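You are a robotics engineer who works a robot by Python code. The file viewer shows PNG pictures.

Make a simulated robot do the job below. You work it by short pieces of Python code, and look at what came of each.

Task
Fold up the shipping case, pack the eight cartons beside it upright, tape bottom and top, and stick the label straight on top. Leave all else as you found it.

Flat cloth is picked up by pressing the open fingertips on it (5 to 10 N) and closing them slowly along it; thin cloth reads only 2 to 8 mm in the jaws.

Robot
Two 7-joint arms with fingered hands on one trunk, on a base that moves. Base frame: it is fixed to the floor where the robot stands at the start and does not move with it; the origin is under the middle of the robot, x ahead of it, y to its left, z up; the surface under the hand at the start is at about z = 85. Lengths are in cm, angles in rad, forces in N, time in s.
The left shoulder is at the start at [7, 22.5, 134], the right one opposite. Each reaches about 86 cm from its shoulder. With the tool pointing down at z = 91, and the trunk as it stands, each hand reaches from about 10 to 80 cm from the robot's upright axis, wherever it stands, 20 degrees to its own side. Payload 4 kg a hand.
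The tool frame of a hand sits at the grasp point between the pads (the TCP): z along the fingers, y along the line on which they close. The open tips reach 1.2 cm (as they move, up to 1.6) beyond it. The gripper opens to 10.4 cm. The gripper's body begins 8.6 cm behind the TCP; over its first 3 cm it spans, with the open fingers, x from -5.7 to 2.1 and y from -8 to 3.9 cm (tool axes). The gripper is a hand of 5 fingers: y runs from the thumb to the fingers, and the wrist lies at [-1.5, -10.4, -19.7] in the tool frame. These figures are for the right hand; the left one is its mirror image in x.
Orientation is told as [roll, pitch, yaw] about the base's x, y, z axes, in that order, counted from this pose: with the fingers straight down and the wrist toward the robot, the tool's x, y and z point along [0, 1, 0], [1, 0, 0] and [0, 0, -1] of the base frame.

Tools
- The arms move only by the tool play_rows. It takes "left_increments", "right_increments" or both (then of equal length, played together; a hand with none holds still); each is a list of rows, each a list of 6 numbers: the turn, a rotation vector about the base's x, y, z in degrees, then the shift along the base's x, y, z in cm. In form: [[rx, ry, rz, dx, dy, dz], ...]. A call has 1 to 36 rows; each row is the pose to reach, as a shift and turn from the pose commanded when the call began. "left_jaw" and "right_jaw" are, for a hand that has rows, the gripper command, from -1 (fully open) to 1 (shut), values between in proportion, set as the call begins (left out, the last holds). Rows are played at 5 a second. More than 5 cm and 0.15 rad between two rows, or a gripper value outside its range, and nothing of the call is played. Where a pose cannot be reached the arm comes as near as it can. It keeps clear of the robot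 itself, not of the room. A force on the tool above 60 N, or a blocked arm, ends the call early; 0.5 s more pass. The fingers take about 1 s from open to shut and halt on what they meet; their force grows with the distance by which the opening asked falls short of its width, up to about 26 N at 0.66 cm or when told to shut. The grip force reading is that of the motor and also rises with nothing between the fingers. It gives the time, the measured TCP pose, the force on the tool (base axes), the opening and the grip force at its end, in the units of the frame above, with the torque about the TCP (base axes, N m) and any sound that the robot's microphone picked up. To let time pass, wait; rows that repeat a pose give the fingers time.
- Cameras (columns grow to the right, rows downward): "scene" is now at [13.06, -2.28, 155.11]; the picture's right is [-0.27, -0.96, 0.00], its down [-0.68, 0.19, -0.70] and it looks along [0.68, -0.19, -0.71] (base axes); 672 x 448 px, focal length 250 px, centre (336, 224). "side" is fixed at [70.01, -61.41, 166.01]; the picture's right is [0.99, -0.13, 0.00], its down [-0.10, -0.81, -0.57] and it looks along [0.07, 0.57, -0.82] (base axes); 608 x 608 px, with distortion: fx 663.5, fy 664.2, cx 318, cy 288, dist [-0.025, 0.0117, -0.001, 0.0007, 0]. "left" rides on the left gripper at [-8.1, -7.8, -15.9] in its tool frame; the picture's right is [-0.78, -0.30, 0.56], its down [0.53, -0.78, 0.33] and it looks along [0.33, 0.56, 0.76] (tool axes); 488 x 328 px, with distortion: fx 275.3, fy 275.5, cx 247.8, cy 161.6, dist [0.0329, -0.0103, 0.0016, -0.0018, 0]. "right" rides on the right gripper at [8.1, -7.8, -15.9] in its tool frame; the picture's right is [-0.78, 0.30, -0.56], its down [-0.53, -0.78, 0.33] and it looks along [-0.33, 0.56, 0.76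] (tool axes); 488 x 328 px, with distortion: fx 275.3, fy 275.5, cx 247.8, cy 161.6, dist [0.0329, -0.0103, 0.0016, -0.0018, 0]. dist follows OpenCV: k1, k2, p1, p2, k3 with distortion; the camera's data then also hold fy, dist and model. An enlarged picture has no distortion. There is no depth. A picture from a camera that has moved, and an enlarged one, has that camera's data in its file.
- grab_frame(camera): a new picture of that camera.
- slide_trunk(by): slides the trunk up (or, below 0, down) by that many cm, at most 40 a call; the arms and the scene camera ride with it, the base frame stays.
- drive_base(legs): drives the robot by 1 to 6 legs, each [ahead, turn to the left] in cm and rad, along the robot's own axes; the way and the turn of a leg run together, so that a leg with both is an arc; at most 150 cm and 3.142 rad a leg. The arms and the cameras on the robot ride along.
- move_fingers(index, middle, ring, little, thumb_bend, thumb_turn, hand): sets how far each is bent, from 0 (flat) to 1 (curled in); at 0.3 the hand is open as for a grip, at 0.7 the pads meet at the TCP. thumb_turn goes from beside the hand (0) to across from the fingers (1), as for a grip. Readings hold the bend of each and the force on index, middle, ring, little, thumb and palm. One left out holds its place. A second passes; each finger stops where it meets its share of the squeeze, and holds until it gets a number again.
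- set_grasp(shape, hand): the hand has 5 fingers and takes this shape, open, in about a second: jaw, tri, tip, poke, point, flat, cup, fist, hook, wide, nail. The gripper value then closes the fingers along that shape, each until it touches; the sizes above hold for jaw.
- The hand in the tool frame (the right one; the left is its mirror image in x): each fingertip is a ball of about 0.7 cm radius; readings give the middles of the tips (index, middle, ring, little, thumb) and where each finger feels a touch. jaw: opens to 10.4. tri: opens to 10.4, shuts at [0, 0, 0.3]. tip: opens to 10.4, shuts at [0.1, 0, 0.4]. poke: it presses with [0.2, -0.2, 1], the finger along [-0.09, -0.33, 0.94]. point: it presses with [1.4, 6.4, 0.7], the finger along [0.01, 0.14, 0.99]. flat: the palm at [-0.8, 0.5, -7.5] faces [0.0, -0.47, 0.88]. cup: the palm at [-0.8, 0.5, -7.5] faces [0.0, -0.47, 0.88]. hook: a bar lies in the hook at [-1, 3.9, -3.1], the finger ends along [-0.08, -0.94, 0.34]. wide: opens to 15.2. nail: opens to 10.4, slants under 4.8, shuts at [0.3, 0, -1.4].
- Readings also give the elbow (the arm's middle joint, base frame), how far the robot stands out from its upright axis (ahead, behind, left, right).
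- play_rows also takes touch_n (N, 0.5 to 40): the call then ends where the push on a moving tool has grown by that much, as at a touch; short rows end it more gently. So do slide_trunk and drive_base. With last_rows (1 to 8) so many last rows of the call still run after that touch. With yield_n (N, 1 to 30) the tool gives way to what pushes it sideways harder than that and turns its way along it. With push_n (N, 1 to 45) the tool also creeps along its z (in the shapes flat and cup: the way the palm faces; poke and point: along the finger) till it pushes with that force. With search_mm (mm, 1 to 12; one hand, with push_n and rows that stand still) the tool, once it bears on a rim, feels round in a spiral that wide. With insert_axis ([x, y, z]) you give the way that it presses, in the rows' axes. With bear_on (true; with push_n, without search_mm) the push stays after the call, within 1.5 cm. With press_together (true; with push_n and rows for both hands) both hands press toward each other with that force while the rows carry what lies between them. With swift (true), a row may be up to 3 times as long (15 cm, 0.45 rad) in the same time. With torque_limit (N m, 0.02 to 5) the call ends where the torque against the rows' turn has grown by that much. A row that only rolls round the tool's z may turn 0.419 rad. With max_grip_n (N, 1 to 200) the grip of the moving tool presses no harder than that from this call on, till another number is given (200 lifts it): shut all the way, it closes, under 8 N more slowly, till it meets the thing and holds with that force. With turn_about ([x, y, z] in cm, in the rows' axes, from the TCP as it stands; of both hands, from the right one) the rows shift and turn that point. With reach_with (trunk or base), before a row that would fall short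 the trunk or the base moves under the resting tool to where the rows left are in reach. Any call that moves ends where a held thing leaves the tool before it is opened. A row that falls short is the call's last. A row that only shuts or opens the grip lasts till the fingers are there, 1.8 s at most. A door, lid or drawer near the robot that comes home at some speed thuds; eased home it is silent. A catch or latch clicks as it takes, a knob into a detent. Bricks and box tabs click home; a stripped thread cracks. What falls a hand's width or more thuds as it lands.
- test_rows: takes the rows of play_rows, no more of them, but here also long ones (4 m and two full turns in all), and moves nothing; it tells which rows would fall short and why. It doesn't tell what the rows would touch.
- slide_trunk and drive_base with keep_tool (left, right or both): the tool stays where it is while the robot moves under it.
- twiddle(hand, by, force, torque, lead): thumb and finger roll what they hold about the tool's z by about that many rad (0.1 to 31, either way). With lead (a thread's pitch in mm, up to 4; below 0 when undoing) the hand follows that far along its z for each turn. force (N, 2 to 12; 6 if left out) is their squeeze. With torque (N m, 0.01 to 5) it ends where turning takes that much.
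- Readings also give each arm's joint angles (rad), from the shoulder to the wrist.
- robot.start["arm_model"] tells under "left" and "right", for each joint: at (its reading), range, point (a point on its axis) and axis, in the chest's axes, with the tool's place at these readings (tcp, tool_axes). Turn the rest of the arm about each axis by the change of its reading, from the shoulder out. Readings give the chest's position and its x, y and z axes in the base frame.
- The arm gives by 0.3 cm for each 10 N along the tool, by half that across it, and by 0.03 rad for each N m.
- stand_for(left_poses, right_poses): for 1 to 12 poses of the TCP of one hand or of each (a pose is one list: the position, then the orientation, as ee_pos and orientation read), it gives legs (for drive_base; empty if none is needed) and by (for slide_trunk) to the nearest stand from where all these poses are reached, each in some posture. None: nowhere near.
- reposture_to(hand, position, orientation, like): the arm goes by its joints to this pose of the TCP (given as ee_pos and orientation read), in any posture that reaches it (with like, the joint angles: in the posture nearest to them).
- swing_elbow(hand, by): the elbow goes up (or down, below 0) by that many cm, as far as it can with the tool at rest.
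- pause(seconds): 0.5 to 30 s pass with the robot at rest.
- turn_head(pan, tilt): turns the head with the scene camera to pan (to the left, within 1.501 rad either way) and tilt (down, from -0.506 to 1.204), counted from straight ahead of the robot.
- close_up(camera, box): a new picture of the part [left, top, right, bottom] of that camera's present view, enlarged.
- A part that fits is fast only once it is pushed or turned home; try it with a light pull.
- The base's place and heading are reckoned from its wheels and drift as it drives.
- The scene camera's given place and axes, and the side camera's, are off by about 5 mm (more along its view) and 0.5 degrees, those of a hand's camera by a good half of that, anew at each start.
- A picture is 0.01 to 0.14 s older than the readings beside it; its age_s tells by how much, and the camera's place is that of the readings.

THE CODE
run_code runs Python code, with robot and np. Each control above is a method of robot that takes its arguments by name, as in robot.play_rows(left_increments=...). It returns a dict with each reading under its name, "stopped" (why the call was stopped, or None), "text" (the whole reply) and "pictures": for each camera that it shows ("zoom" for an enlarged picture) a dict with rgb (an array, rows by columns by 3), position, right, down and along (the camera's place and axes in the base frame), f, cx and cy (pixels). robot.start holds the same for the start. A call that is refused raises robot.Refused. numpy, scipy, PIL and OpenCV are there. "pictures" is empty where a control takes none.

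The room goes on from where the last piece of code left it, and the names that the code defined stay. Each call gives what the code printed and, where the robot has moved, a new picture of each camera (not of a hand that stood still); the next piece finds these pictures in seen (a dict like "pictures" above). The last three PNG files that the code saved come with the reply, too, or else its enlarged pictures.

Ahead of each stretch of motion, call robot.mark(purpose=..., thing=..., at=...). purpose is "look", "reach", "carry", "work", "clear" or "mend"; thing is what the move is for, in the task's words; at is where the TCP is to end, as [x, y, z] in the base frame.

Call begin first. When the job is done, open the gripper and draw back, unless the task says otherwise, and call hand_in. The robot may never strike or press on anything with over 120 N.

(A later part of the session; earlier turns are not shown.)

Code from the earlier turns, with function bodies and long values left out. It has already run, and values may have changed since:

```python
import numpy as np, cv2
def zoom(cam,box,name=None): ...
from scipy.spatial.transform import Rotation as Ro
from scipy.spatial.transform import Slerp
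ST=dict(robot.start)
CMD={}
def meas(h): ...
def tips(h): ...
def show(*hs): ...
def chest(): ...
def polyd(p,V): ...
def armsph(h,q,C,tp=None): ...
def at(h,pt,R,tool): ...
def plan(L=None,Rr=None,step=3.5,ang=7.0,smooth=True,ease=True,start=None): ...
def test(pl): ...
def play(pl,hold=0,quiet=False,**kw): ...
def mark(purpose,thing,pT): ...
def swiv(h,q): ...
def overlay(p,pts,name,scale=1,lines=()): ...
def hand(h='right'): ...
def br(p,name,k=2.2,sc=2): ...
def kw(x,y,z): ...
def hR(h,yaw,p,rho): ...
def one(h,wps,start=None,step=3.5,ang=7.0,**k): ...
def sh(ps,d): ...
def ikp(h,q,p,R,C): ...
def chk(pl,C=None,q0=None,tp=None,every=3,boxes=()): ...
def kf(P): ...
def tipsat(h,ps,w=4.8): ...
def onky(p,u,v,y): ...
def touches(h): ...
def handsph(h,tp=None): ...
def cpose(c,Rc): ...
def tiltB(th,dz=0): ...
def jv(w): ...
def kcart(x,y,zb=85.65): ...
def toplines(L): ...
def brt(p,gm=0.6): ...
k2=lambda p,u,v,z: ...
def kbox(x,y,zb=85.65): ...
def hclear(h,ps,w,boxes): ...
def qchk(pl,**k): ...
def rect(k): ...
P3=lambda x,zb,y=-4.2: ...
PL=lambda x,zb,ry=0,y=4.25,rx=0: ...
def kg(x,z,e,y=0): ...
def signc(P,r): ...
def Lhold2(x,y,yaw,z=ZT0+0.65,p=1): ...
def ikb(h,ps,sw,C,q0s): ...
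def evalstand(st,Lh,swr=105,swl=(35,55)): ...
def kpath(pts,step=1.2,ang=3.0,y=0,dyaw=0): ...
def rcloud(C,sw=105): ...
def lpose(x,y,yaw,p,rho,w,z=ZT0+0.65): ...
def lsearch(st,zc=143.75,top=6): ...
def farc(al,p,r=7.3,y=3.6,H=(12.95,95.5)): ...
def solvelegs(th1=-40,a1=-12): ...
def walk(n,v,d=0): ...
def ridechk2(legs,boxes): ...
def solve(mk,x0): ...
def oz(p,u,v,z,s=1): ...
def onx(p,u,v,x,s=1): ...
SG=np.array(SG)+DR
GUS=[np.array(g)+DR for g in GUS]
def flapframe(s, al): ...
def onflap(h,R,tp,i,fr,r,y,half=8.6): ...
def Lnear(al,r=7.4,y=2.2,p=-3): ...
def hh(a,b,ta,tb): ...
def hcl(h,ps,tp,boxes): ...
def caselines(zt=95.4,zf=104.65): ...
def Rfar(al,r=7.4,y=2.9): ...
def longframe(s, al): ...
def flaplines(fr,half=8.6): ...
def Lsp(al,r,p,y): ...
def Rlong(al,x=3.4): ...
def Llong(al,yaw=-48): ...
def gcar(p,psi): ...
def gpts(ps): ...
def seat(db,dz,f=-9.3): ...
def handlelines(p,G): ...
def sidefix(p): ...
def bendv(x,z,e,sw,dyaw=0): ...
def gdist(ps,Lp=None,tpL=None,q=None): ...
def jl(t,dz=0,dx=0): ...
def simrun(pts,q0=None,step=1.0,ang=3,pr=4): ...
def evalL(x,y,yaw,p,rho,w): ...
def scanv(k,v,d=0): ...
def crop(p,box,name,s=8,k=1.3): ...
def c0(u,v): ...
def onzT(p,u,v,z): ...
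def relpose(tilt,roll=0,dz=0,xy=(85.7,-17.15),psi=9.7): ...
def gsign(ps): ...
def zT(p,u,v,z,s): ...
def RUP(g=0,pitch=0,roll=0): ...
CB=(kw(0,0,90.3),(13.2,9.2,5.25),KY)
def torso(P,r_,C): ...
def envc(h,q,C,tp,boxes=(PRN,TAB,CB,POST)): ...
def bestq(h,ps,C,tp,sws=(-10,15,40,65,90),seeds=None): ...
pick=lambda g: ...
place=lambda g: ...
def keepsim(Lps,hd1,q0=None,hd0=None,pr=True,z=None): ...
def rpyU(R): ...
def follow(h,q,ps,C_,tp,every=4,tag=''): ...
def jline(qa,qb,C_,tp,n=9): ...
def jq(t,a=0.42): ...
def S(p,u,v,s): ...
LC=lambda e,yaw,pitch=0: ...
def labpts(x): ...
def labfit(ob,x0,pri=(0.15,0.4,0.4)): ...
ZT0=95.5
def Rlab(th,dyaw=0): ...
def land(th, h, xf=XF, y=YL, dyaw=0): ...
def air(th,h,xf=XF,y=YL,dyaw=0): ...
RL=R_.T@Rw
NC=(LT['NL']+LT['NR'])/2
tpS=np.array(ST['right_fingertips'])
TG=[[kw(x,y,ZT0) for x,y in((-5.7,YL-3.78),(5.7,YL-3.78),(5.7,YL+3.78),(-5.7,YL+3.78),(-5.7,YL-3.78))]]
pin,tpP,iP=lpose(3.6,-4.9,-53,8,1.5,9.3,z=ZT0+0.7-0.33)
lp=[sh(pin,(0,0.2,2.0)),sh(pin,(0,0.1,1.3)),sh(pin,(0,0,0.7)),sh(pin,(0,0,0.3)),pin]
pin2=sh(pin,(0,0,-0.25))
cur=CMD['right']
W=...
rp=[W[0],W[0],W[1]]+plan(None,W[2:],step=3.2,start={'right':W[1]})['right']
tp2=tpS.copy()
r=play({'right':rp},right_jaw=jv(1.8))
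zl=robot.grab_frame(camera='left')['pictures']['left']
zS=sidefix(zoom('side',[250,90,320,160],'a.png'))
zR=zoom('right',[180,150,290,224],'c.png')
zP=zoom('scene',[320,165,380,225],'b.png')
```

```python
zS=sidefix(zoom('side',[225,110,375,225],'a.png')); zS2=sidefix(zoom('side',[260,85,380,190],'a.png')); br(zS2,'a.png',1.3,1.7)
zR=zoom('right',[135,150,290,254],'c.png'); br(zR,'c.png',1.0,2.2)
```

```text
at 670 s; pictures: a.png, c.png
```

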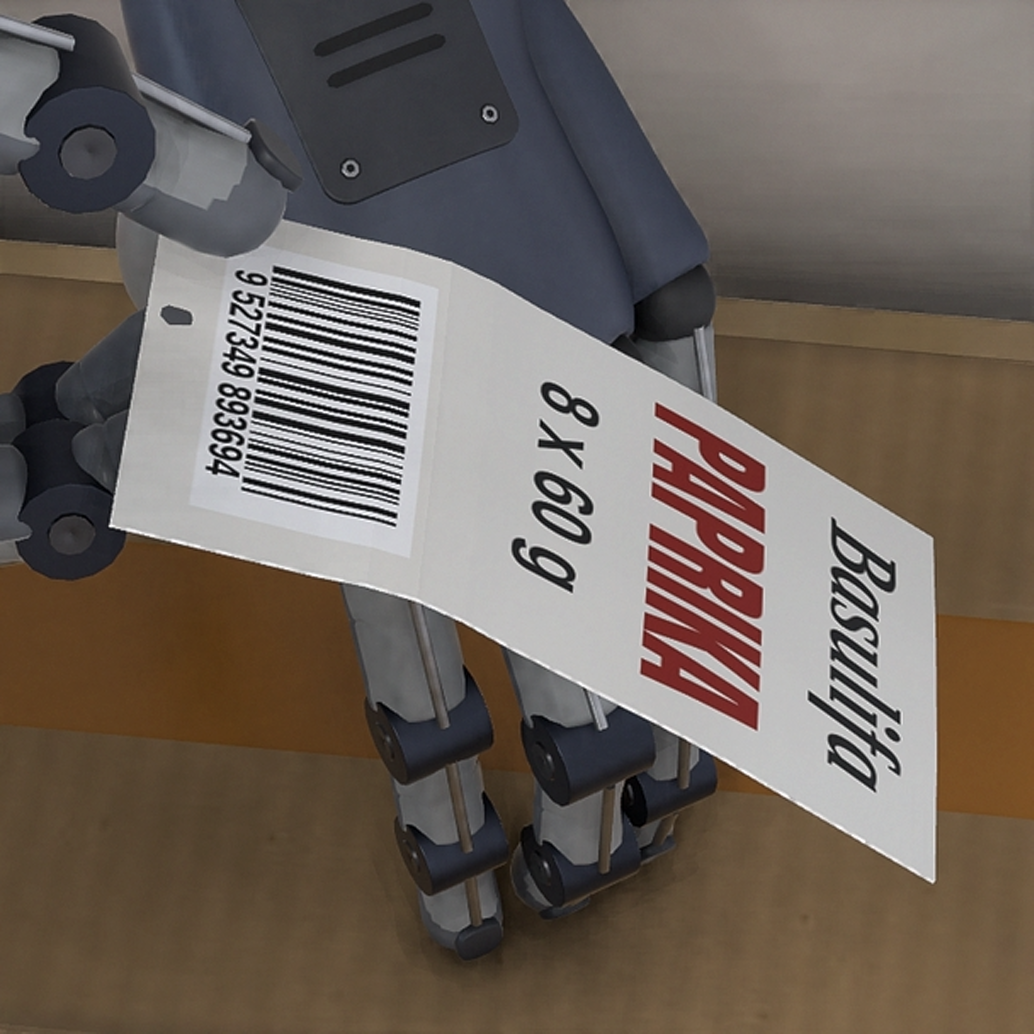

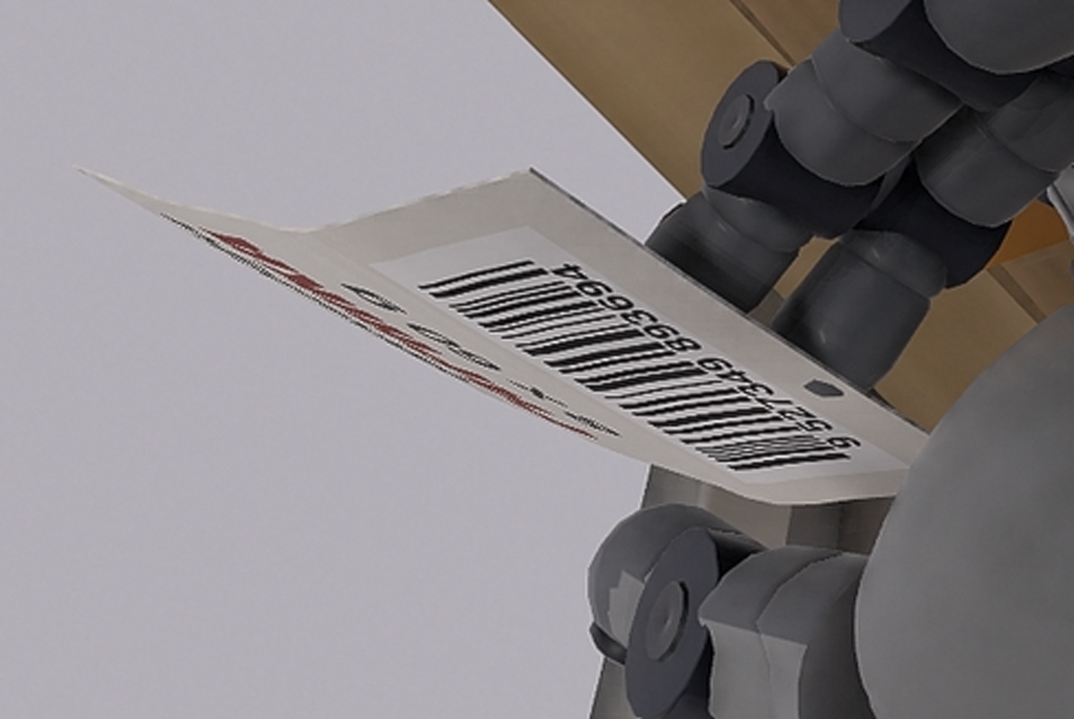

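```python
p_,R_=meas('right')
ob=[(zR,2.2,{'FR':(73,166),'R1':(305,232),'NR':(528,171),'L1':(775,503)}),(zS2,1.7,{'L1':(452,262),'FL':(933,536),'FR':(935,881),'R1':(420,598),'NR':(110,523)}),(zP,1.5,{'NL':(362,329),'FL':(437,160)})]
xl=labfit(ob,np.r_[p_+R_@NC,Ro.from_matrix(R_@RL).as_rotvec(),0.3,0.1],pri=(0.15,0.3,0.4)); P=labpts(xl)
Rw=Ro.from_rotvec(xl[3:6]).as_matrix()
LT={k:R_.T@(v-p_) for k,v in P.items()}; RL=R_.T@Rw; NC=(LT['NL']+LT['NR'])/2; H1=(LT['L1']+LT['R1'])/2; FC=(LT['FL']+LT['FR'])/2
for k in P: print(k,LT[k].round(2))
print('hand in label frame',rpyU(RL.T),RL.round(2)); print('touch in label frame',(RL.T@(np.array([-0.96,1.04,0.35])-NC)).round(2))
tpS=np.array(ST['right_fingertips']); hs,hr=handsph('right',tpS); print(np.c_[hs,hr].round(1)[14:18].tolist())
for th,h in ((20,1.3),(24,1.0),(28,0.6),(32,0.3),(35,0.05)):
    ps=land(th,h); Hh=hs@ps[1].T+ps[0]; print(th,h,kf(ps[0]).round(2),rpyU(ps[1]),'hand above top %.2f'%((Hh[:,2]-hr).min()-ZT0))
```

```text
rms 0.56 offs [-0.02 -0.05  0.09  0.17  0.18 -0.18 -0.15  0.06 -0.3 ] hinges [15.4  3.6]
NL [-3.86  1.6   0.92]
NR [ 3.45  0.81 -0.81]
L1 [-2.98  1.61  4.62]
R1 [4.33 0.83 2.88]
L2 [-2.03  2.63  8.15]
R2 [5.27 1.85 6.42]
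FL [-1.08  3.88 11.61]
FR [6.23 3.1  9.88]
hand in label frame yaw 13 pitch -2 ydown 0.99 [[ 0.23 -0.97 -0.1 ]
 [ 0.    0.1  -0.99]
 [ 0.97  0.23  0.03]]
touch in label frame [0.11 0.78 0.25]
[[1.2, 4.2, -3.8, 0.9], [1.0, 3.2, -1.0, 0.8], [-0.8, 4.6, -3.8, 0.9], [-0.9, 3.4, -1.0, 0.8]]
20 1.3 [-4.85 -4.79 99.21] yaw 14 pitch 18 ydown 0.94 hand above top -0.20
24 1.0 [-4.77 -4.79 99.12] yaw 14 pitch 22 ydown 0.91 hand above top 0.05
28 0.6 [-4.66 -4.79 98.93] yaw 15 pitch 26 ydown 0.88 hand above top 0.00
32 0.3 [-4.5  -4.79 98.82] yaw 15 pitch 29 ydown 0.85 hand above top 0.05
35 0.05 [-4.35 -4.79 98.7 ] yaw 16 pitch 32 ydown 0.82 hand above top 0.06
at 670 s; pictures: none, as the robot has not moved
```

```python
C=chest(); qn=np.array(ST['right_joint angles']); qL=np.array(ST['left_joint angles']); tpL=np.array(ST['left_fingertips'])
for th,h in ((26,1.15),(30,0.75)):
    PLc=land(th,h); A1=air(15,2.0)
    p4=one('right',[(np.array([67,22,111.]),Rlab(13,2)),A1,PLc],step=3.2); q4=follow('right',qn.copy(),p4,C,tpS,every=20); Bq,rb=armsph('right',q4,C,tpS)
    for xm in (2.6,4.2):
      for yaw,p,rho in ((-53,8,6.5),(-62,8,6.5),(-62,4,6.5),(-70,4,6.5),(-70,8,6.5)):
        R=hR('left',yaw,p,rho); ps=at('left',kw(xm,-4.2,ZT0+0.7),R,tpL[1]); q=qL.copy()
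        for s_ in one('left',[sh(ps,(0,0,2)),ps],step=3): q,e1,e2=ikp('left',q,*s_,C)
        A,ra=armsph('left',q,C,tpL); D=np.linalg.norm(A[:,None]-Bq[None],axis=2)-ra[:,None]-rb[None]
        print(' ',xm,yaw,p,rho,'err %.1f'%max(e1,e2*20),q.round(2),'arms %.1f'%D.min(),[int(i) for i in np.unravel_index(D.argmin(),D.shape)],kf(tpL@ps[1].T+ps[0])[[0,4]].round(1).tolist())
```

```text
0 [ 71.  14. 118.] yaw 16 pitch 14 ydown 0.97 [ 1.27  0.85 -1.66  2.35  0.55 -1.69 -1.27] sw 88 cl 9.9(0) elb [ 70. -16. 136.]
   9 [67. 26. 99.] yaw 15 pitch 24 ydown 0.90 [ 1.11  0.41 -1.88  1.75  0.47 -1.29 -0.95] sw 89 cl 2.5(0) elb [ 67.  -3. 129.]
 n 10 margin 0.16 clear 2.2 err 0.0 xmax 75.8
  2.6 -53 8 6.5 err 0.0 [ 1.07  0.05 -1.54  0.93  1.44 -0.82 -0.78] arms 0.6 [18, 20] [[1.2, -5.2, 95.9], [-4.7, 3.7, 97.6]]
  2.6 -62 8 6.5 err 0.0 [ 1.07 -0.01 -1.48  0.79  1.54 -0.91 -1.09] arms 2.9 [24, 31] [[1.0, -5.0, 95.9], [-3.4, 4.7, 97.6]]
  2.6 -62 4 6.5 err 0.0 [ 1.04  0.01 -1.43  0.78  1.59 -0.89 -1.18] arms 2.8 [24, 31] [[1.0, -5.0, 95.9], [-3.4, 4.8, 96.8]]
  2.6 -70 4 6.5 err 0.0 [ 1.05 -0.08 -1.39  0.58  1.68 -1.   -1.45] arms 2.8 [32, 31] [[0.9, -4.7, 95.9], [-2.1, 5.6, 96.8]]
  2.6 -70 8 6.5 err 0.0 [ 1.07 -0.08 -1.43  0.62  1.62 -0.99 -1.35] arms 3.0 [32, 31] [[0.9, -4.7, 95.9], [-2.1, 5.5, 97.6]]
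  4.2 -53 8 6.5 err 0.0 [ 1.07 -0.02 -1.52  0.81  1.47 -0.83 -0.86] arms 1.2 [18, 20] [[2.8, -5.2, 95.9], [-3.1, 3.7, 97.6]]
  4.2 -62 8 6.5 err 0.0 [ 1.07 -0.09 -1.45  0.64  1.58 -0.92 -1.18] arms 3.6 [18, 20] [[2.6, -5.0, 95.9], [-1.8, 4.7, 97.6]]
  4.2 -62 4 6.5 err 0.0 [ 1.05 -0.07 -1.41  0.62  1.63 -0.91 -1.27] arms 3.7 [24, 31] [[2.6, -5.0, 95.9], [-1.8, 4.8, 96.8]]
  4.2 -70 4 6.5 err 0.0 [ 1.09 -0.22 -1.37  0.3   1.75 -1.03 -1.61] arms 4.1 [24, 31] [[2.5, -4.7, 95.9], [-0.5, 5.6, 96.8]]
  4.2 -70 8 6.5 err 0.0 [ 1.1  -0.2  -1.42  0.39  1.68 -1.01 -1.48] arms 4.1 [24, 31] [[2.5, -4.7, 95.9], [-0.5, 5.5, 97.6]]
   0 [ 71.  14. 118.] yaw 16 pitch 14 ydown 0.97 [ 1.27  0.85 -1.66  2.35  0.54 -1.69 -1.27] sw 88 cl 9.8(0) elb [ 70. -16. 136.]
   9 [67. 26. 99.] yaw 15 pitch 28 ydown 0.86 [ 1.11  0.43 -1.84  1.74  0.54 -1.24 -0.99] sw 89 cl 3.3(0) elb [ 68.  -4. 129.]
 n 10 margin 0.16 clear 2.4 err 0.0 xmax 75.8
  2.6 -53 8 6.5 err 0.0 [ 1.07  0.05 -1.54  0.93  1.44 -0.82 -0.78] arms 0.2 [18, 20] [[1.2, -5.2, 95.9], [-4.7, 3.7, 97.6]]
  2.6 -62 8 6.5 err 0.0 [ 1.07 -0.01 -1.48  0.79  1.54 -0.91 -1.09] arms 2.6 [24, 40] [[1.0, -5.0, 95.9], [-3.4, 4.7, 97.6]]
  2.6 -62 4 6.5 err 0.0 [ 1.04  0.01 -1.43  0.78  1.59 -0.89 -1.18] arms 2.6 [24, 40] [[1.0, -5.0, 95.9], [-3.4, 4.8, 96.8]]
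  2.6 -70 4 6.5 err 0.0 [ 1.05 -0.08 -1.39  0.58  1.68 -1.   -1.45] arms 2.6 [32, 31] [[0.9, -4.7, 95.9], [-2.1, 5.6, 96.8]]
  2.6 -70 8 6.5 err 0.0 [ 1.07 -0.08 -1.43  0.62  1.62 -0.99 -1.35] arms 2.7 [32, 31] [[0.9, -4.7, 95.9], [-2.1, 5.5, 97.6]]
  4.2 -53 8 6.5 err 0.0 [ 1.07 -0.02 -1.52  0.81  1.47 -0.83 -0.86] arms 0.6 [18, 20] [[2.8, -5.2, 95.9], [-3.1, 3.7, 97.6]]
  4.2 -62 8 6.5 err 0.0 [ 1.07 -0.09 -1.45  0.64  1.58 -0.92 -1.18] arms 3.1 [18, 20] [[2.6, -5.0, 95.9], [-1.8, 4.7, 97.6]]
  4.2 -62 4 6.5 err 0.0 [ 1.05 -0.07 -1.41  0.62  1.63 -0.91 -1.27] arms 3.8 [24, 31] [[2.6, -5.0, 95.9], [-1.8, 4.8, 96.8]]
  4.2 -70 4 6.5 err 0.0 [ 1.09 -0.22 -1.37  0.3   1.75 -1.03 -1.61] arms 4.1 [32, 31] [[2.5, -4.7, 95.9], [-0.5, 5.6, 96.8]]
  4.2 -70 8 6.5 err 0.0 [ 1.1  -0.2  -1.42  0.39  1.68 -1.01 -1.48] arms 4.2 [24, 31] [[2.5, -4.7, 95.9], [-0.5, 5.5, 97.6]]
at 670 s; pictures: none, as the robot has not moved
```

```python
show('left','right')
ps_=robot.grab_frame(camera='side'); 
from PIL import Image
def sv(cam,name):
    r=robot.grab_frame(camera=cam); p=r['pictures'][cam]; Image.fromarray(np.asarray(p['rgb']).astype(np.uint8)).save(name); return p
a=sv('side','a.png'); b=sv('right','b.png'); c=sv('scene','c.png')
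```

```text
left p [71.09 29.41 97.37] rpy [  2.   7. -53.] F [ 1.3 -3.6  6.2] Tq [-0.31 -0.29 -0.08] w 9.33 ff [0.1, 6.7, 0.0, 0.0, 0.1, 0.0] elb [ 38.  41. 127.] q [ 1.07 -0.05 -1.47  0.73  1.55 -0.9  -0.93]
right p [ 71.91  12.9  119.25] rpy [  -1.   76. -165.] F [-0.1  0.1  0.2] Tq [ 0.02 -0.01 -0.01] w 1.78 ff [0.1, 0.8, 0.0, 0.0, 0.1, 0.0] elb [ 70. -18. 136.] q [ 1.24  0.91 -1.59  2.38  0.56 -1.69 -1.34]
at 670 s; pictures: a.png, b.png, c.png
```

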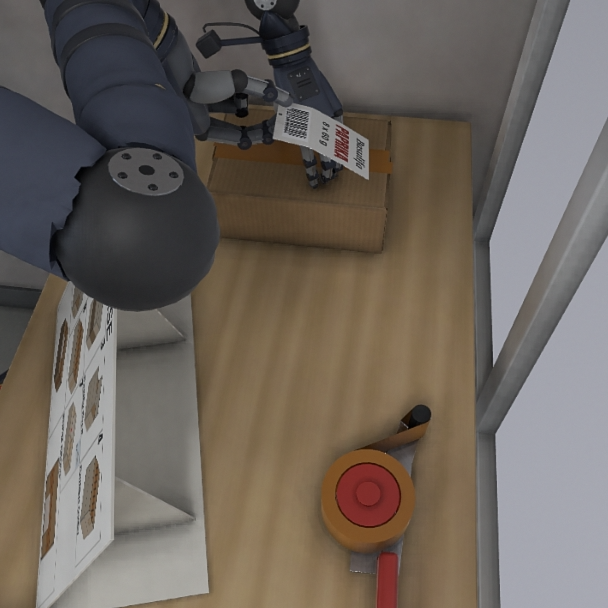

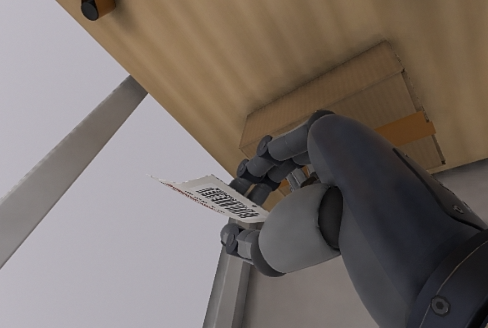

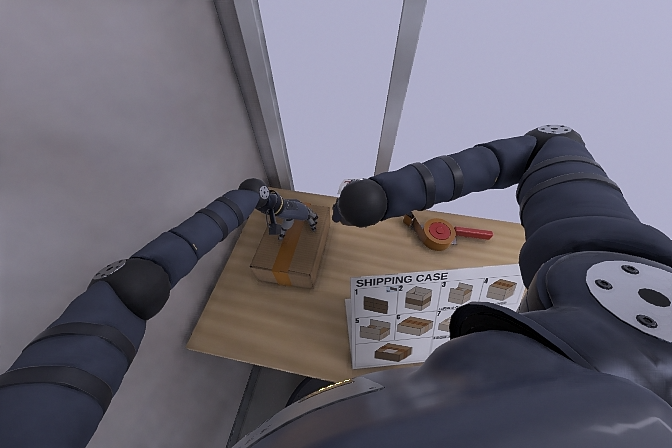

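```python
def labW(pose=None):
    p,R=pose or meas('right'); return {k:p+R@np.array(v) for k,v in LT.items()}
def lablines(P): return [[P['NL'],P['L1'],P['L2'],P['FL'],P['FR'],P['R2'],P['R1'],P['NR'],P['NL']],[P['L1'],P['R1']],[P['L2'],P['R2']]]
z1=sidefix(zoom('side',[225,70,405,210])); overlay(z1,[], 'a.png',1,lablines(labW()))
z2=zoom('right',[120,120,320,255]); overlay(z2,[],'b.png',1,lablines(labW()))
z3=robot.grab_frame(camera='left')['pictures']['left']; br(z3,'c.png',1.5,2)
hand('right'); hand('left')
print('TG',TG, 'CB',CB)
```

```text
tips [[0.89, 1.57, 0.45], [-0.87, 1.8, 0.38], [-2.53, -0.65, -5.63], [-3.56, -0.85, -6.2], [0.03, -1.69, 0.3]]
bend [0.63, 0.62, 0.95, 0.96, 0.63, 1.0] ff [0.1, 0.8, 0.0, 0.0, 0.1, 0.0] grip 0.0
['right_touch: [-, [-0.96, 1.04, 0.35], -, -, -]']
tips [[-0.72, 5.37, 0.39], [1.06, 5.43, 0.29], [2.77, 5.28, 0.05], [4.26, 5.36, -1.74], [0.08, -5.38, 0.3]]
bend [0.34, 0.34, 0.35, 0.35, 0.33, 0.98] ff [0.1, 6.7, 0.0, 0.0, 0.1, 0.0] grip 0.1
['left_touch: [-, [0.72, 5.51, 1.09], -, -, -]']
TG [[array([65.66, 22.92, 95.5 ]), array([77.06, 22.92, 95.5 ]), array([77.05, 30.48, 95.5 ]), array([65.65, 30.48, 95.5 ]), array([65.66, 22.92, 95.5 ])]] CB (array([71.35, 31.1 , 90.3 ]), (13.2, 9.2, 5.25), 0.2)
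at 670 s; pictures: a.png, b.png, c.png
```

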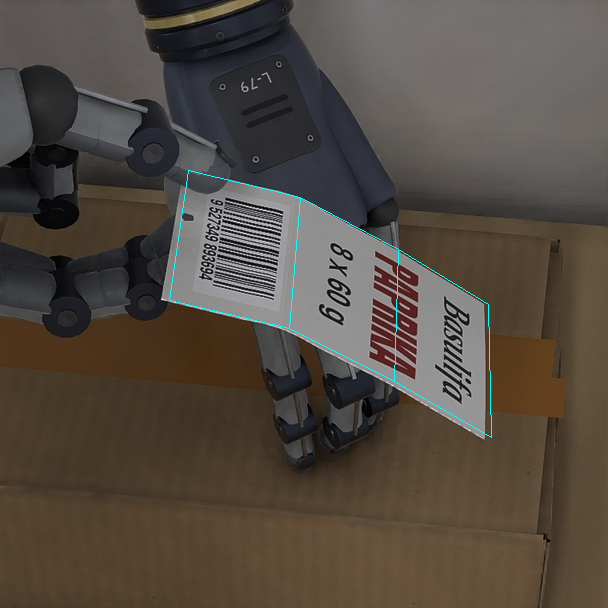

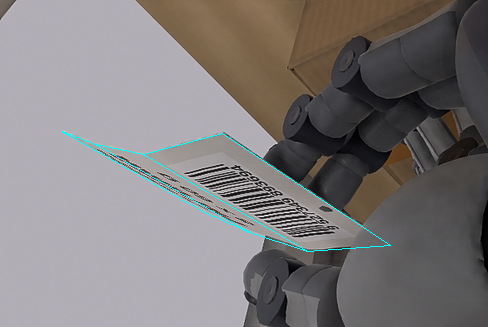

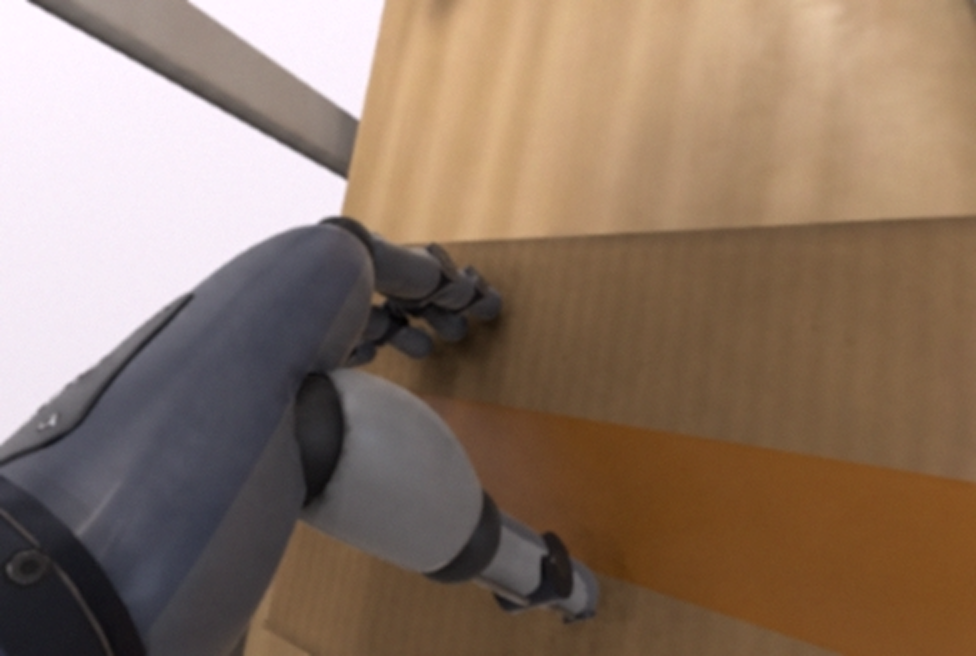

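```python
Rp=hR('left',-62,6,6.5)
PIN=at('left',kw(3.0,-4.2,ZT0+0.7),Rp,tpL[1])
print('PIN',PIN[0]); print('tips at PIN',kf(tpL@Rp.T+PIN[0]).round(2))
Lwait=sh(PIN,(0,6,6.5))
via=(np.array([67,22,111.]),Rlab(13,2))
A1=air(15,2.0)
pl=plan([sh(pin2,(0,0.5,2.5)),Lwait,Lwait],[ (CMD['right'][0]*0.6+via[0]*0.4, Slerp([0,1],Ro.from_matrix([CMD['right'][1],via[1]]))(0.4).as_matrix()),via,A1],step=2.0,ang=4.0)
print(len(pl['left'])); q_=chk(pl,tp={'left':tpL},every=3,boxes=[CB]); test(pl)
# label vs left hand clearance
C_=chest(); q=np.array(ST['left_joint angles']); mn=[]
for lp,rp in zip(pl['left'],pl['right']):
    q,_,_=ikp('left',q,*lp,C_); P,r_=armsph('left',q,C_,tpL); W=labW(rp); X=np.array([W[a]*(1-t)+W[b]*t for a,b in (('NL','NR'),('L1','R1'),('L2','R2'),('FL','FR')) for t in np.linspace(0,1,5)])
    mn.append(round(float((np.linalg.norm(P[:,None]-X[None],axis=2)-r_[:,None]).min()),1))
print(mn)
print({k:kf(v).round(2) for k,v in labW(A1).items()})
```

```text
PIN [70.82 31.1  96.93]
tips at PIN [[ 1.41 -4.96 95.91]
 [ 3.   -4.2  96.2 ]
 [ 4.42 -3.31 96.65]
 [ 5.67 -2.94 98.58]
 [-3.01  4.78 97.2 ]]
12
0 l [71. 30. 97.] elb [ 38.  40. 128.] [ 1.1 -0.1 -1.5  0.7  1.5 -0.9 -0.9] || r [ 72.  14. 118.] elb [ 70. -17. 136.] [ 1.3  0.9 -1.7  2.4  0.6 -1.7 -1.3]
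3 l [ 71.  31. 100.] elb [ 37.  43. 129.] [ 1.1  0.  -1.5  0.8  1.5 -1.  -0.9] || r [ 69.  18. 115.] elb [ 70. -11. 136.] [ 1.3  0.7 -1.8  2.3  0.5 -1.6 -1.1]
6 l [ 71.  37. 103.] elb [ 36.  46. 131.] [ 1.2  0.1 -1.4  0.8  1.6 -1.  -1.2] || r [ 67.  22. 111.] elb [ 70.  -5. 134.] [ 1.3  0.5 -1.9  2.1  0.4 -1.6 -0.9]
9 l [ 71.  37. 103.] elb [ 36.  46. 131.] [ 1.2  0.1 -1.4  0.8  1.6 -1.  -1.2] || r [ 67.  25. 107.] elb [ 68.  -2. 132.] [ 1.2  0.4 -2.   1.9  0.4 -1.5 -0.9]
11 l [ 71.  37. 103.] elb [ 36.  46. 131.] [ 1.2  0.1 -1.4  0.8  1.6 -1.  -1.2] || r [ 67.  26. 104.] elb [ 68.  -1. 131.] [ 1.2  0.4 -2.   1.8  0.4 -1.5 -0.9]
n 12 {'l sign': (18.3, 0, 18), 'l err': (-0.0, 11, 0), 'l wall': (2.8, 11, 7), 'l elbwall': (2.8, 11, 7), 'l box': (-0.2, 0, 27), 'r sign': (2.2, 11, 18), 'r err': (-0.0, 11, 0), 'r box': (3.8, 11, 34), 'arms': (4.8, 11, 0)}
TEST: every row is in reach
[12.2, 9.8, 7.5, 5.9, 5.3, 4.5, 3.7, 2.6, 2.4, 1.9, 2.2, 2.2]
{'NL': array([ -4.4 ,  -0.68, 102.53]), 'NR': array([ -4.4 ,  -8.23, 102.53]), 'L1': array([ -0.73,  -0.68, 101.55]), 'R1': array([ -0.73,  -8.23, 101.55]), 'L2': array([ 2.55, -0.67, 99.63]), 'R2': array([ 2.55, -8.23, 99.63]), 'FL': array([ 5.7 , -0.67, 97.5 ]), 'FR': array([ 5.7 , -8.23, 97.5 ])}
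at 670 s; pictures: scene, side
```

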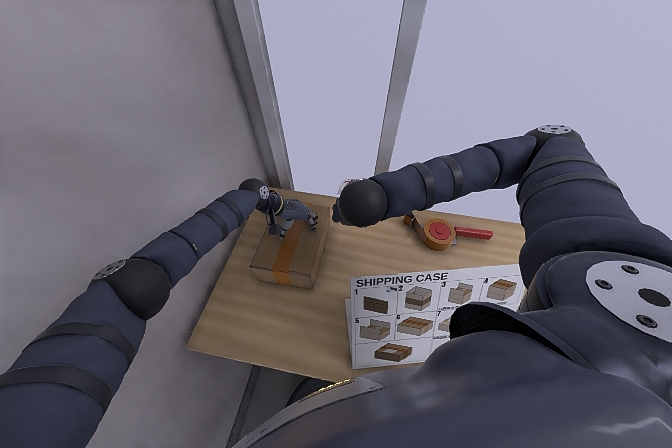

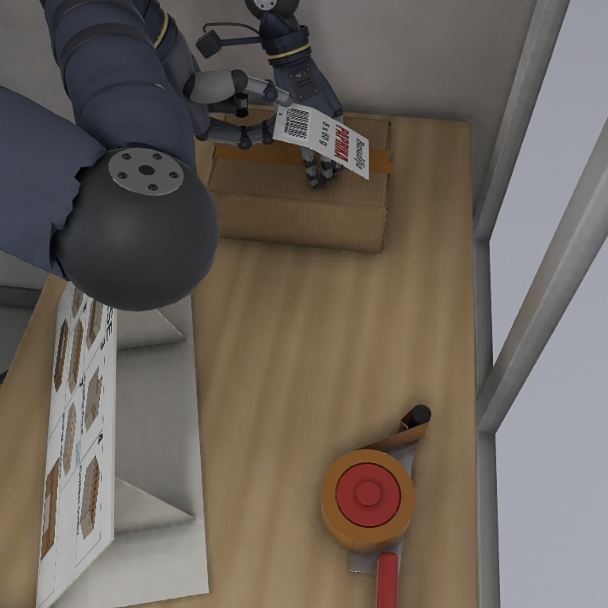

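```python
C_=chest()
Ld=land(30,0.75)
qr=np.array(ST['right_joint angles'])
for s_ in pl['right']+one('right',[air(16,0),Ld],start=A1,step=1): qr,_,_=ikp('right',qr,*s_,C_)
Pr,rr=armsph('right',qr,C_)
print({k:kf(v).round(2) for k,v in labW(Ld).items() if k in('NL','L1')}, 'right tips',kf(np.array(ST['right_fingertips'])@Ld[1].T+Ld[0]).round(2))
for yaw in (-55,-62,-70):
  for p in (-6,-3,0,3,6):
    for rho in (6.5,10):
        R=hR('left',yaw,p,rho); P_=at('left',kw(3.0,-4.2,ZT0+0.7),R,tpL[1]); q,e1,e2=ikp('left',np.array(ST['left_joint angles']),*P_,C_)
        P,r_=armsph('left',q,C_,tpL); D=np.linalg.norm(P[:,None]-Pr[None],axis=2)-r_[:,None]-rr[None]
        t=kf(tpL@R.T+P_[0]); print(yaw,p,rho,'z',(t[:,2]-ZT0-0.7).round(2),'idx',t[0,:2].round(1),'clr %.1f'%D.min(),'wall %.1f'%(54-P[:,1]-r_).min(),'err %.2f'%e1)
```

```text
{'NL': array([-5.12, -0.67, 98.15]), 'L1': array([-1.83, -0.67, 96.25])} right tips [[ -4.79  -5.38  97.43]
 [ -5.23  -3.67  97.62]
 [ -9.42  -3.7  102.85]
 [ -9.96  -2.86 103.49]
 [ -3.44  -4.92 100.49]]
-55 -6 6.5 z [-0.31  0.    0.42  2.36 -1.24] idx [ 1.5 -5.2] clr 2.6 wall 5.3 err 0.00
-55 -6 10 z [-0.41  0.    0.52  2.54 -1.29] idx [ 1.6 -5.2] clr 2.2 wall 4.6 err 0.00
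-55 -3 6.5 z [-0.3   0.    0.42  2.37 -0.68] idx [ 1.5 -5.2] clr 2.6 wall 5.2 err 0.00
-55 -3 10 z [-0.41  0.    0.53  2.55 -0.74] idx [ 1.5 -5.1] clr 2.1 wall 4.4 err 0.00
-55 0 6.5 z [-0.3   0.    0.43  2.38 -0.12] idx [ 1.5 -5.2] clr 2.6 wall 5.2 err 0.00
-55 0 10 z [-0.41  0.    0.53  2.55 -0.18] idx [ 1.5 -5.1] clr 2.0 wall 4.4 err 0.00
-55 3 6.5 z [-0.3   0.    0.44  2.38  0.44] idx [ 1.5 -5.2] clr 2.0 wall 5.3 err 0.01
-55 3 10 z [-0.4   0.    0.54  2.56  0.38] idx [ 1.5 -5.1] clr 1.4 wall 4.5 err 0.00
-55 6 6.5 z [-0.29  0.    0.45  2.38  1.  ] idx [ 1.5 -5.1] clr 1.3 wall 5.6 err 0.00
-55 6 10 z [-0.4   0.    0.55  2.55  0.93] idx [ 1.5 -5.1] clr 0.6 wall 4.7 err 0.03
-62 -6 6.5 z [-0.31  0.    0.42  2.36 -1.24] idx [ 1.4 -5. ] clr 2.8 wall 7.2 err 0.01
-62 -6 10 z [-0.41  0.    0.52  2.54 -1.29] idx [ 1.4 -5. ] clr 2.6 wall 6.2 err 0.01
-62 -3 6.5 z [-0.3   0.    0.42  2.37 -0.68] idx [ 1.4 -5. ] clr 2.9 wall 7.0 err 0.00
-62 -3 10 z [-0.41  0.    0.53  2.55 -0.74] idx [ 1.4 -5. ] clr 2.6 wall 5.9 err 0.00
-62 0 6.5 z [-0.3   0.    0.43  2.38 -0.12] idx [ 1.4 -5. ] clr 3.0 wall 6.8 err 0.00
-62 0 10 z [-0.41  0.    0.53  2.55 -0.18] idx [ 1.4 -5. ] clr 2.5 wall 5.7 err 0.00
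-62 3 6.5 z [-0.3   0.    0.44  2.38  0.44] idx [ 1.4 -5. ] clr 3.0 wall 6.8 err 0.01
-62 3 10 z [-0.4   0.    0.54  2.56  0.38] idx [ 1.4 -5. ] clr 2.4 wall 5.7 err 0.02
-62 6 6.5 z [-0.29  0.    0.45  2.38  1.  ] idx [ 1.4 -5. ] clr 2.9 wall 7.0 err 0.00
-62 6 10 z [-0.4   0.    0.55  2.55  0.93] idx [ 1.4 -5. ] clr 2.4 wall 5.8 err 0.01
-70 -6 6.5 z [-0.31  0.    0.42  2.36 -1.24] idx [ 1.3 -4.8] clr 2.5 wall 7.1 err 0.01
-70 -6 10 z [-0.41  0.    0.52  2.54 -1.29] idx [ 1.4 -4.7] clr 2.3 wall 7.4 err 0.02
-70 -3 6.5 z [-0.3   0.    0.42  2.37 -0.68] idx [ 1.3 -4.7] clr 2.6 wall 8.0 err 0.03
-70 -3 10 z [-0.41  0.    0.53  2.55 -0.74] idx [ 1.4 -4.7] clr 2.5 wall 8.4 err 0.00
-70 0 6.5 z [-0.3   0.    0.43  2.38 -0.12] idx [ 1.3 -4.7] clr 2.8 wall 9.0 err 0.00
-70 0 10 z [-0.41  0.    0.53  2.55 -0.18] idx [ 1.3 -4.7] clr 2.6 wall 7.9 err 0.01
-70 3 6.5 z [-0.3   0.    0.44  2.38  0.44] idx [ 1.3 -4.7] clr 2.9 wall 9.5 err 0.01
-70 3 10 z [-0.4   0.    0.54  2.56  0.38] idx [ 1.3 -4.7] clr 2.7 wall 7.7 err 0.00
-70 6 6.5 z [-0.29  0.    0.45  2.38  1.  ] idx [ 1.3 -4.7] clr 3.0 wall 9.3 err 0.00
-70 6 10 z [-0.4   0.    0.55  2.55  0.93] idx [ 1.3 -4.7] clr 2.8 wall 7.6 err 0.00
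at 670 s; pictures: none, as the robot has not moved
```

```python
print('left tips now',kf(tips('left')).round(2))
Rp=hR('left',-62,4,6.5)
PIN=at('left',kw(2.8,-4.2,ZT0+0.7),Rp,tpL[1])
Lwait=sh(PIN,(0.3,6.3,7.0))
via=(np.array([67,22,111.]),Rlab(13,2)); A1=air(15,2.0)
mid=(CMD['right'][0]*0.7+via[0]*0.3, Slerp([0,1],Ro.from_matrix([CMD['right'][1],via[1]]))(0.3).as_matrix())
pl=plan([sh(pin2,(0,0.6,3.0)),Lwait,Lwait],[mid,via,A1],step=1.6,ang=3.0)
q_=chk(pl,tp={'left':tpL},every=0,boxes=[CB])
mark('mend','label',A1[0])
r=play(pl,hold=1)
z1=sidefix(zoom('side',[225,100,385,225])); overlay(z1,[], 'a.png',1,lablines(labW())+TG)
z2=zoom('right',[110,120,310,255]); overlay(z2,[],'b.png',1,lablines(labW())+TG)
z3=robot.grab_frame(camera='left')['pictures']['left']; overlay(z3,[],'c.png',2,lablines(labW())+TG)
```

```text
left tips now [[ 2.36 -6.33 96.33]
 [ 3.82 -5.32 96.47]
 [ 5.11 -4.2  96.78]
 [ 6.43 -3.57 98.59]
 [-3.44  2.65 97.71]]
n 15 {'l sign': (18.4, 0, 18), 'l err': (-0.0, 14, 0), 'l wall': (2.6, 14, 7), 'l elbwall': (2.6, 14, 7), 'l box': (-0.0, 0, 27), 'r sign': (2.2, 14, 18), 'r err': (-0.0, 14, 0), 'r box': (3.8, 14, 34), 'arms': (5.3, 14, 0)}
["left joints allow a turn about the tool's z of: [0.349, -2.618]", "right joints allow a turn about the tool's z of: [4.014, -1.745]", 'stops so far: 2']
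left p [ 70.89  37.37 103.67] rpy [  7.   4. -61.] F [-0.7  0.7  0.7] Tq [ 0.   -0.02 -0.02] w 9.37 ff [0.1, 0.0, 0.0, 0.0, 0.0, 0.0] elb [ 35.  46. 130.] q [ 1.14  0.12 -1.35  0.85  1.63 -1.03 -1.19]
right p [ 67.2   26.12 103.34] rpy [-35.  75. 158.] F [ 0.4 -0.2 -0.4] Tq [-0.01 -0.    0.01] w 1.76 ff [0.0, 0.8, 0.0, 0.0, 0.1, 0.1] elb [ 66.  -4. 126.] q [ 0.97  0.41 -1.72  1.82  0.23 -1.53 -1.06]
at 675 s; pictures: scene, right, left, side, a.png, b.png, c.png
```

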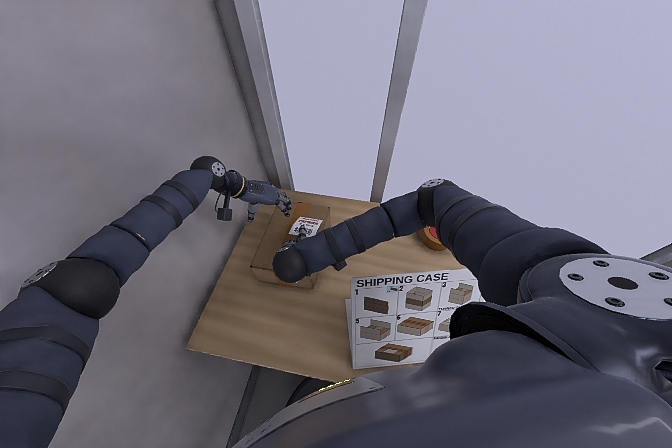

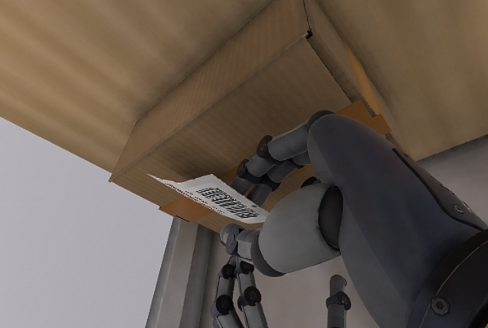

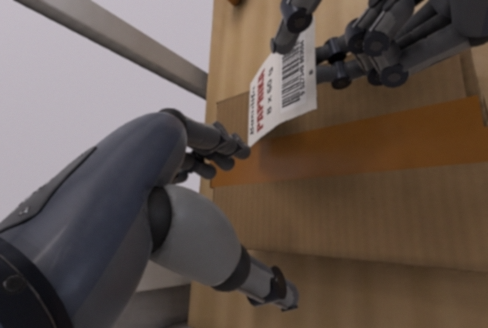

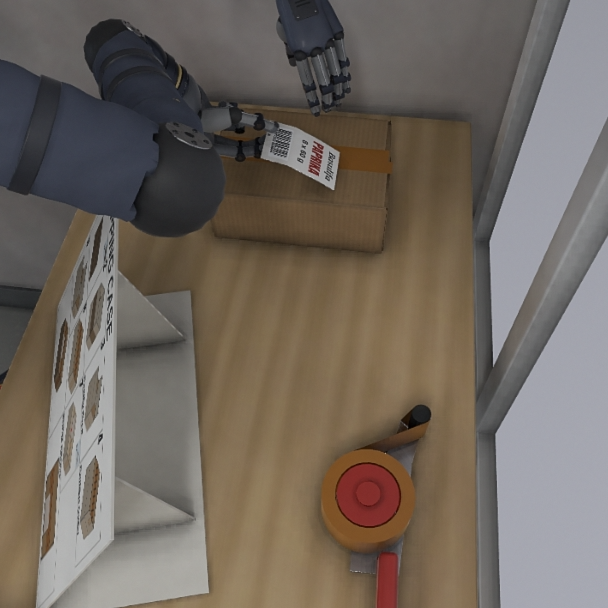

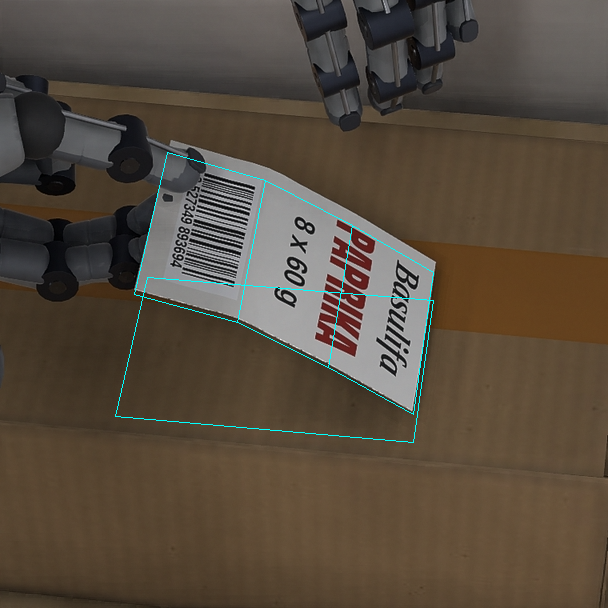

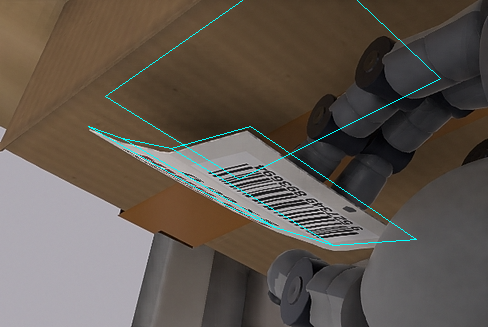

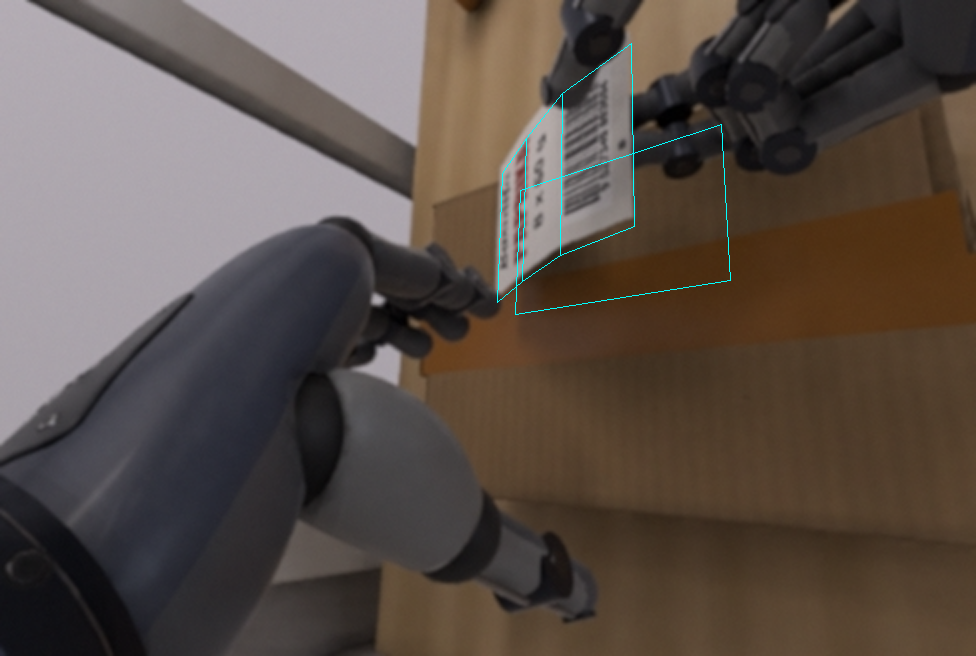

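```python
qR=np.array(ST['right_joint angles']); print('swiv',swiv('right',qR))
C_=chest(); P,r_=armsph('right',qR,C_); ds=np.min([polyd(P,SG)]+[polyd(P,g) for g in GUS],0)-r_; print('sign clr',ds.min().round(1),ds.argmin(),P[ds.argmin()].round(1), 'forearm',ds[8:18].round(1))
ps=one('right',[air(16,0),land(30,0.75)],step=0.7,ang=2.5); q_=chk({'right':ps},tp={'left':tpL},every=2,boxes=[CB])
z1=sidefix(zoom('side',[252,110,352,200])); Image.fromarray(z1['rgb']).save('a.png')
z2=zoom('right',[135,145,285,245]); br(z2,'b.png',1.6,2)
z3=zoom('left',[210,0,390,160]); br(z3,'c.png',1.3,2)
print(z1['rgb'].shape,z2['rgb'].shape,z3['rgb'].shape)
```

```text
swiv 77.5064992534195
sign clr 2.0 18 [ 55.   13.1 114.1] forearm [10.   9.1  8.2  7.4  6.5  5.7  5.5  6.2  7.8 10. ]
0 r [ 67.  26. 103.] elb [ 66.  -4. 126.] [ 1.   0.4 -1.7  1.8  0.2 -1.5 -1.1]
2 r [ 67.  26. 102.] elb [ 65.  -4. 125.] [ 1.   0.4 -1.7  1.8  0.2 -1.5 -1.1]
4 r [ 67.  26. 101.] elb [ 66.  -5. 125.] [ 1.   0.4 -1.7  1.8  0.3 -1.4 -1.1]
6 r [ 67.  26. 100.] elb [ 66.  -5. 125.] [ 0.9  0.4 -1.7  1.8  0.4 -1.4 -1.1]
8 r [67. 26. 99.] elb [ 66.  -6. 125.] [ 0.9  0.5 -1.6  1.8  0.4 -1.3 -1.1]
9 r [67. 26. 99.] elb [ 66.  -6. 125.] [ 0.9  0.5 -1.6  1.7  0.5 -1.3 -1.1]
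n 10 {'r sign': (1.7, 2, 18), 'r err': (-0.0, 9, 0), 'r box': (0.3, 9, 33), 'arms': (5.3, 0, 0)}
(608, 608, 3) (327, 488, 3) (327, 488, 3)
at 675 s; pictures: a.png, b.png, c.png
```

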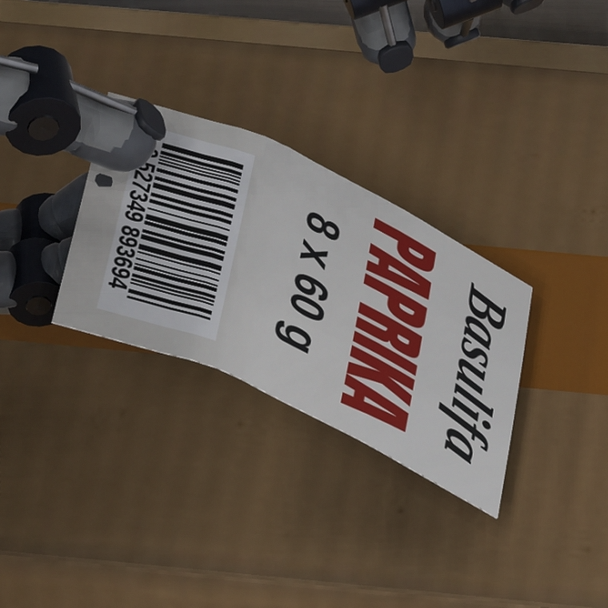

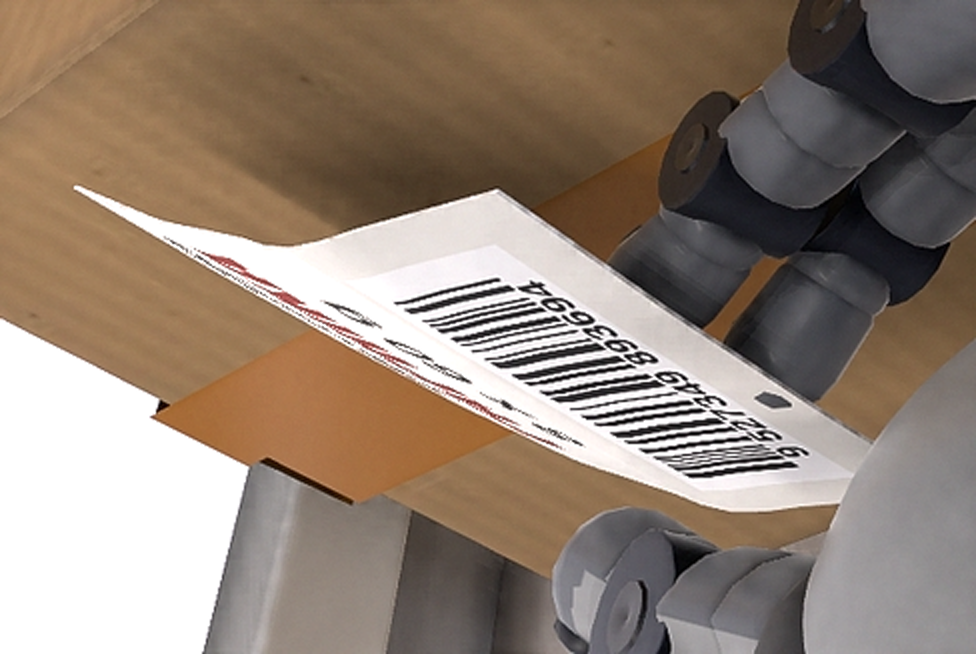

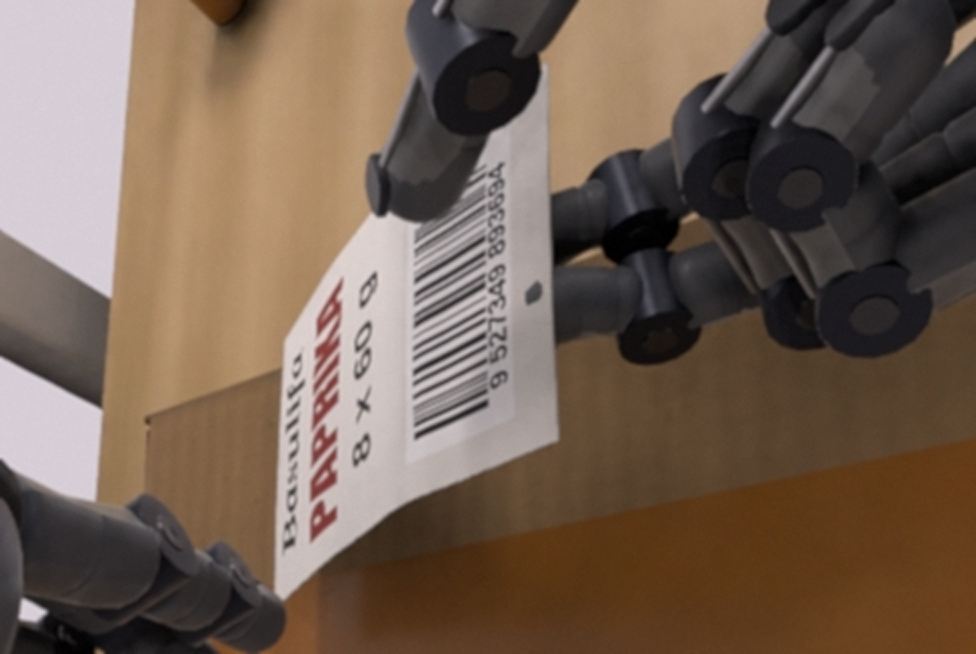

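```python
pR_,RR_=meas('right')
x0=np.r_[pR_+RR_@NC,Ro.from_matrix(RR_@RL).as_rotvec(),0.26,0.07]
ob=[(z2,2,{'FR':(74,186),'R1':(288,246),'NR':(498,190),'L1':(720,512)}),
    (z1,1,{'NL':(108,92),'NR':(53,323),'R1':(225,374),'L1':(272,139),'FL':(532,287),'FR':(497,518)}),
    (z3,2,{'NR':(545,65),'NL':(558,440),'L1':(398,508),'FL':(279,601)})]
xs=labfit(ob,x0)
Pn=labpts(xs); print({k:kf(v).round(2) for k,v in Pn.items()})
print('ypr',Ro.from_rotvec(xs[3:6]).as_euler('ZYX',degrees=True).round(1))
print('cmd-meas',(CMD['right'][0]-pR_).round(2),np.degrees(Ro.from_matrix(CMD['right'][1]@RR_.T).as_rotvec()).round(2))
```

```text
rms 0.91 offs [ 0.01 -0.12  0.11 -0.26  0.73 -0.83  0.17  0.1   0.01] hinges [ 1.7 31.2]
{'NL': array([ -4.33,  -0.99, 102.52]), 'NR': array([ -4.34,  -8.54, 102.51]), 'L1': array([ -0.66,  -1.  , 101.53]), 'R1': array([ -0.67,  -8.55, 101.51]), 'L2': array([  2.98,  -1.  , 100.43]), 'R2': array([  2.96,  -8.55, 100.41]), 'FL': array([ 5.52, -1.  , 97.6 ]), 'FR': array([ 5.5 , -8.55, 97.59])}
ypr [-0.  15.1  0.1]
cmd-meas [0.06 0.19 0.33] [ 0.21  0.38 -0.07]
at 675 s; pictures: none, as the robot has not moved
```

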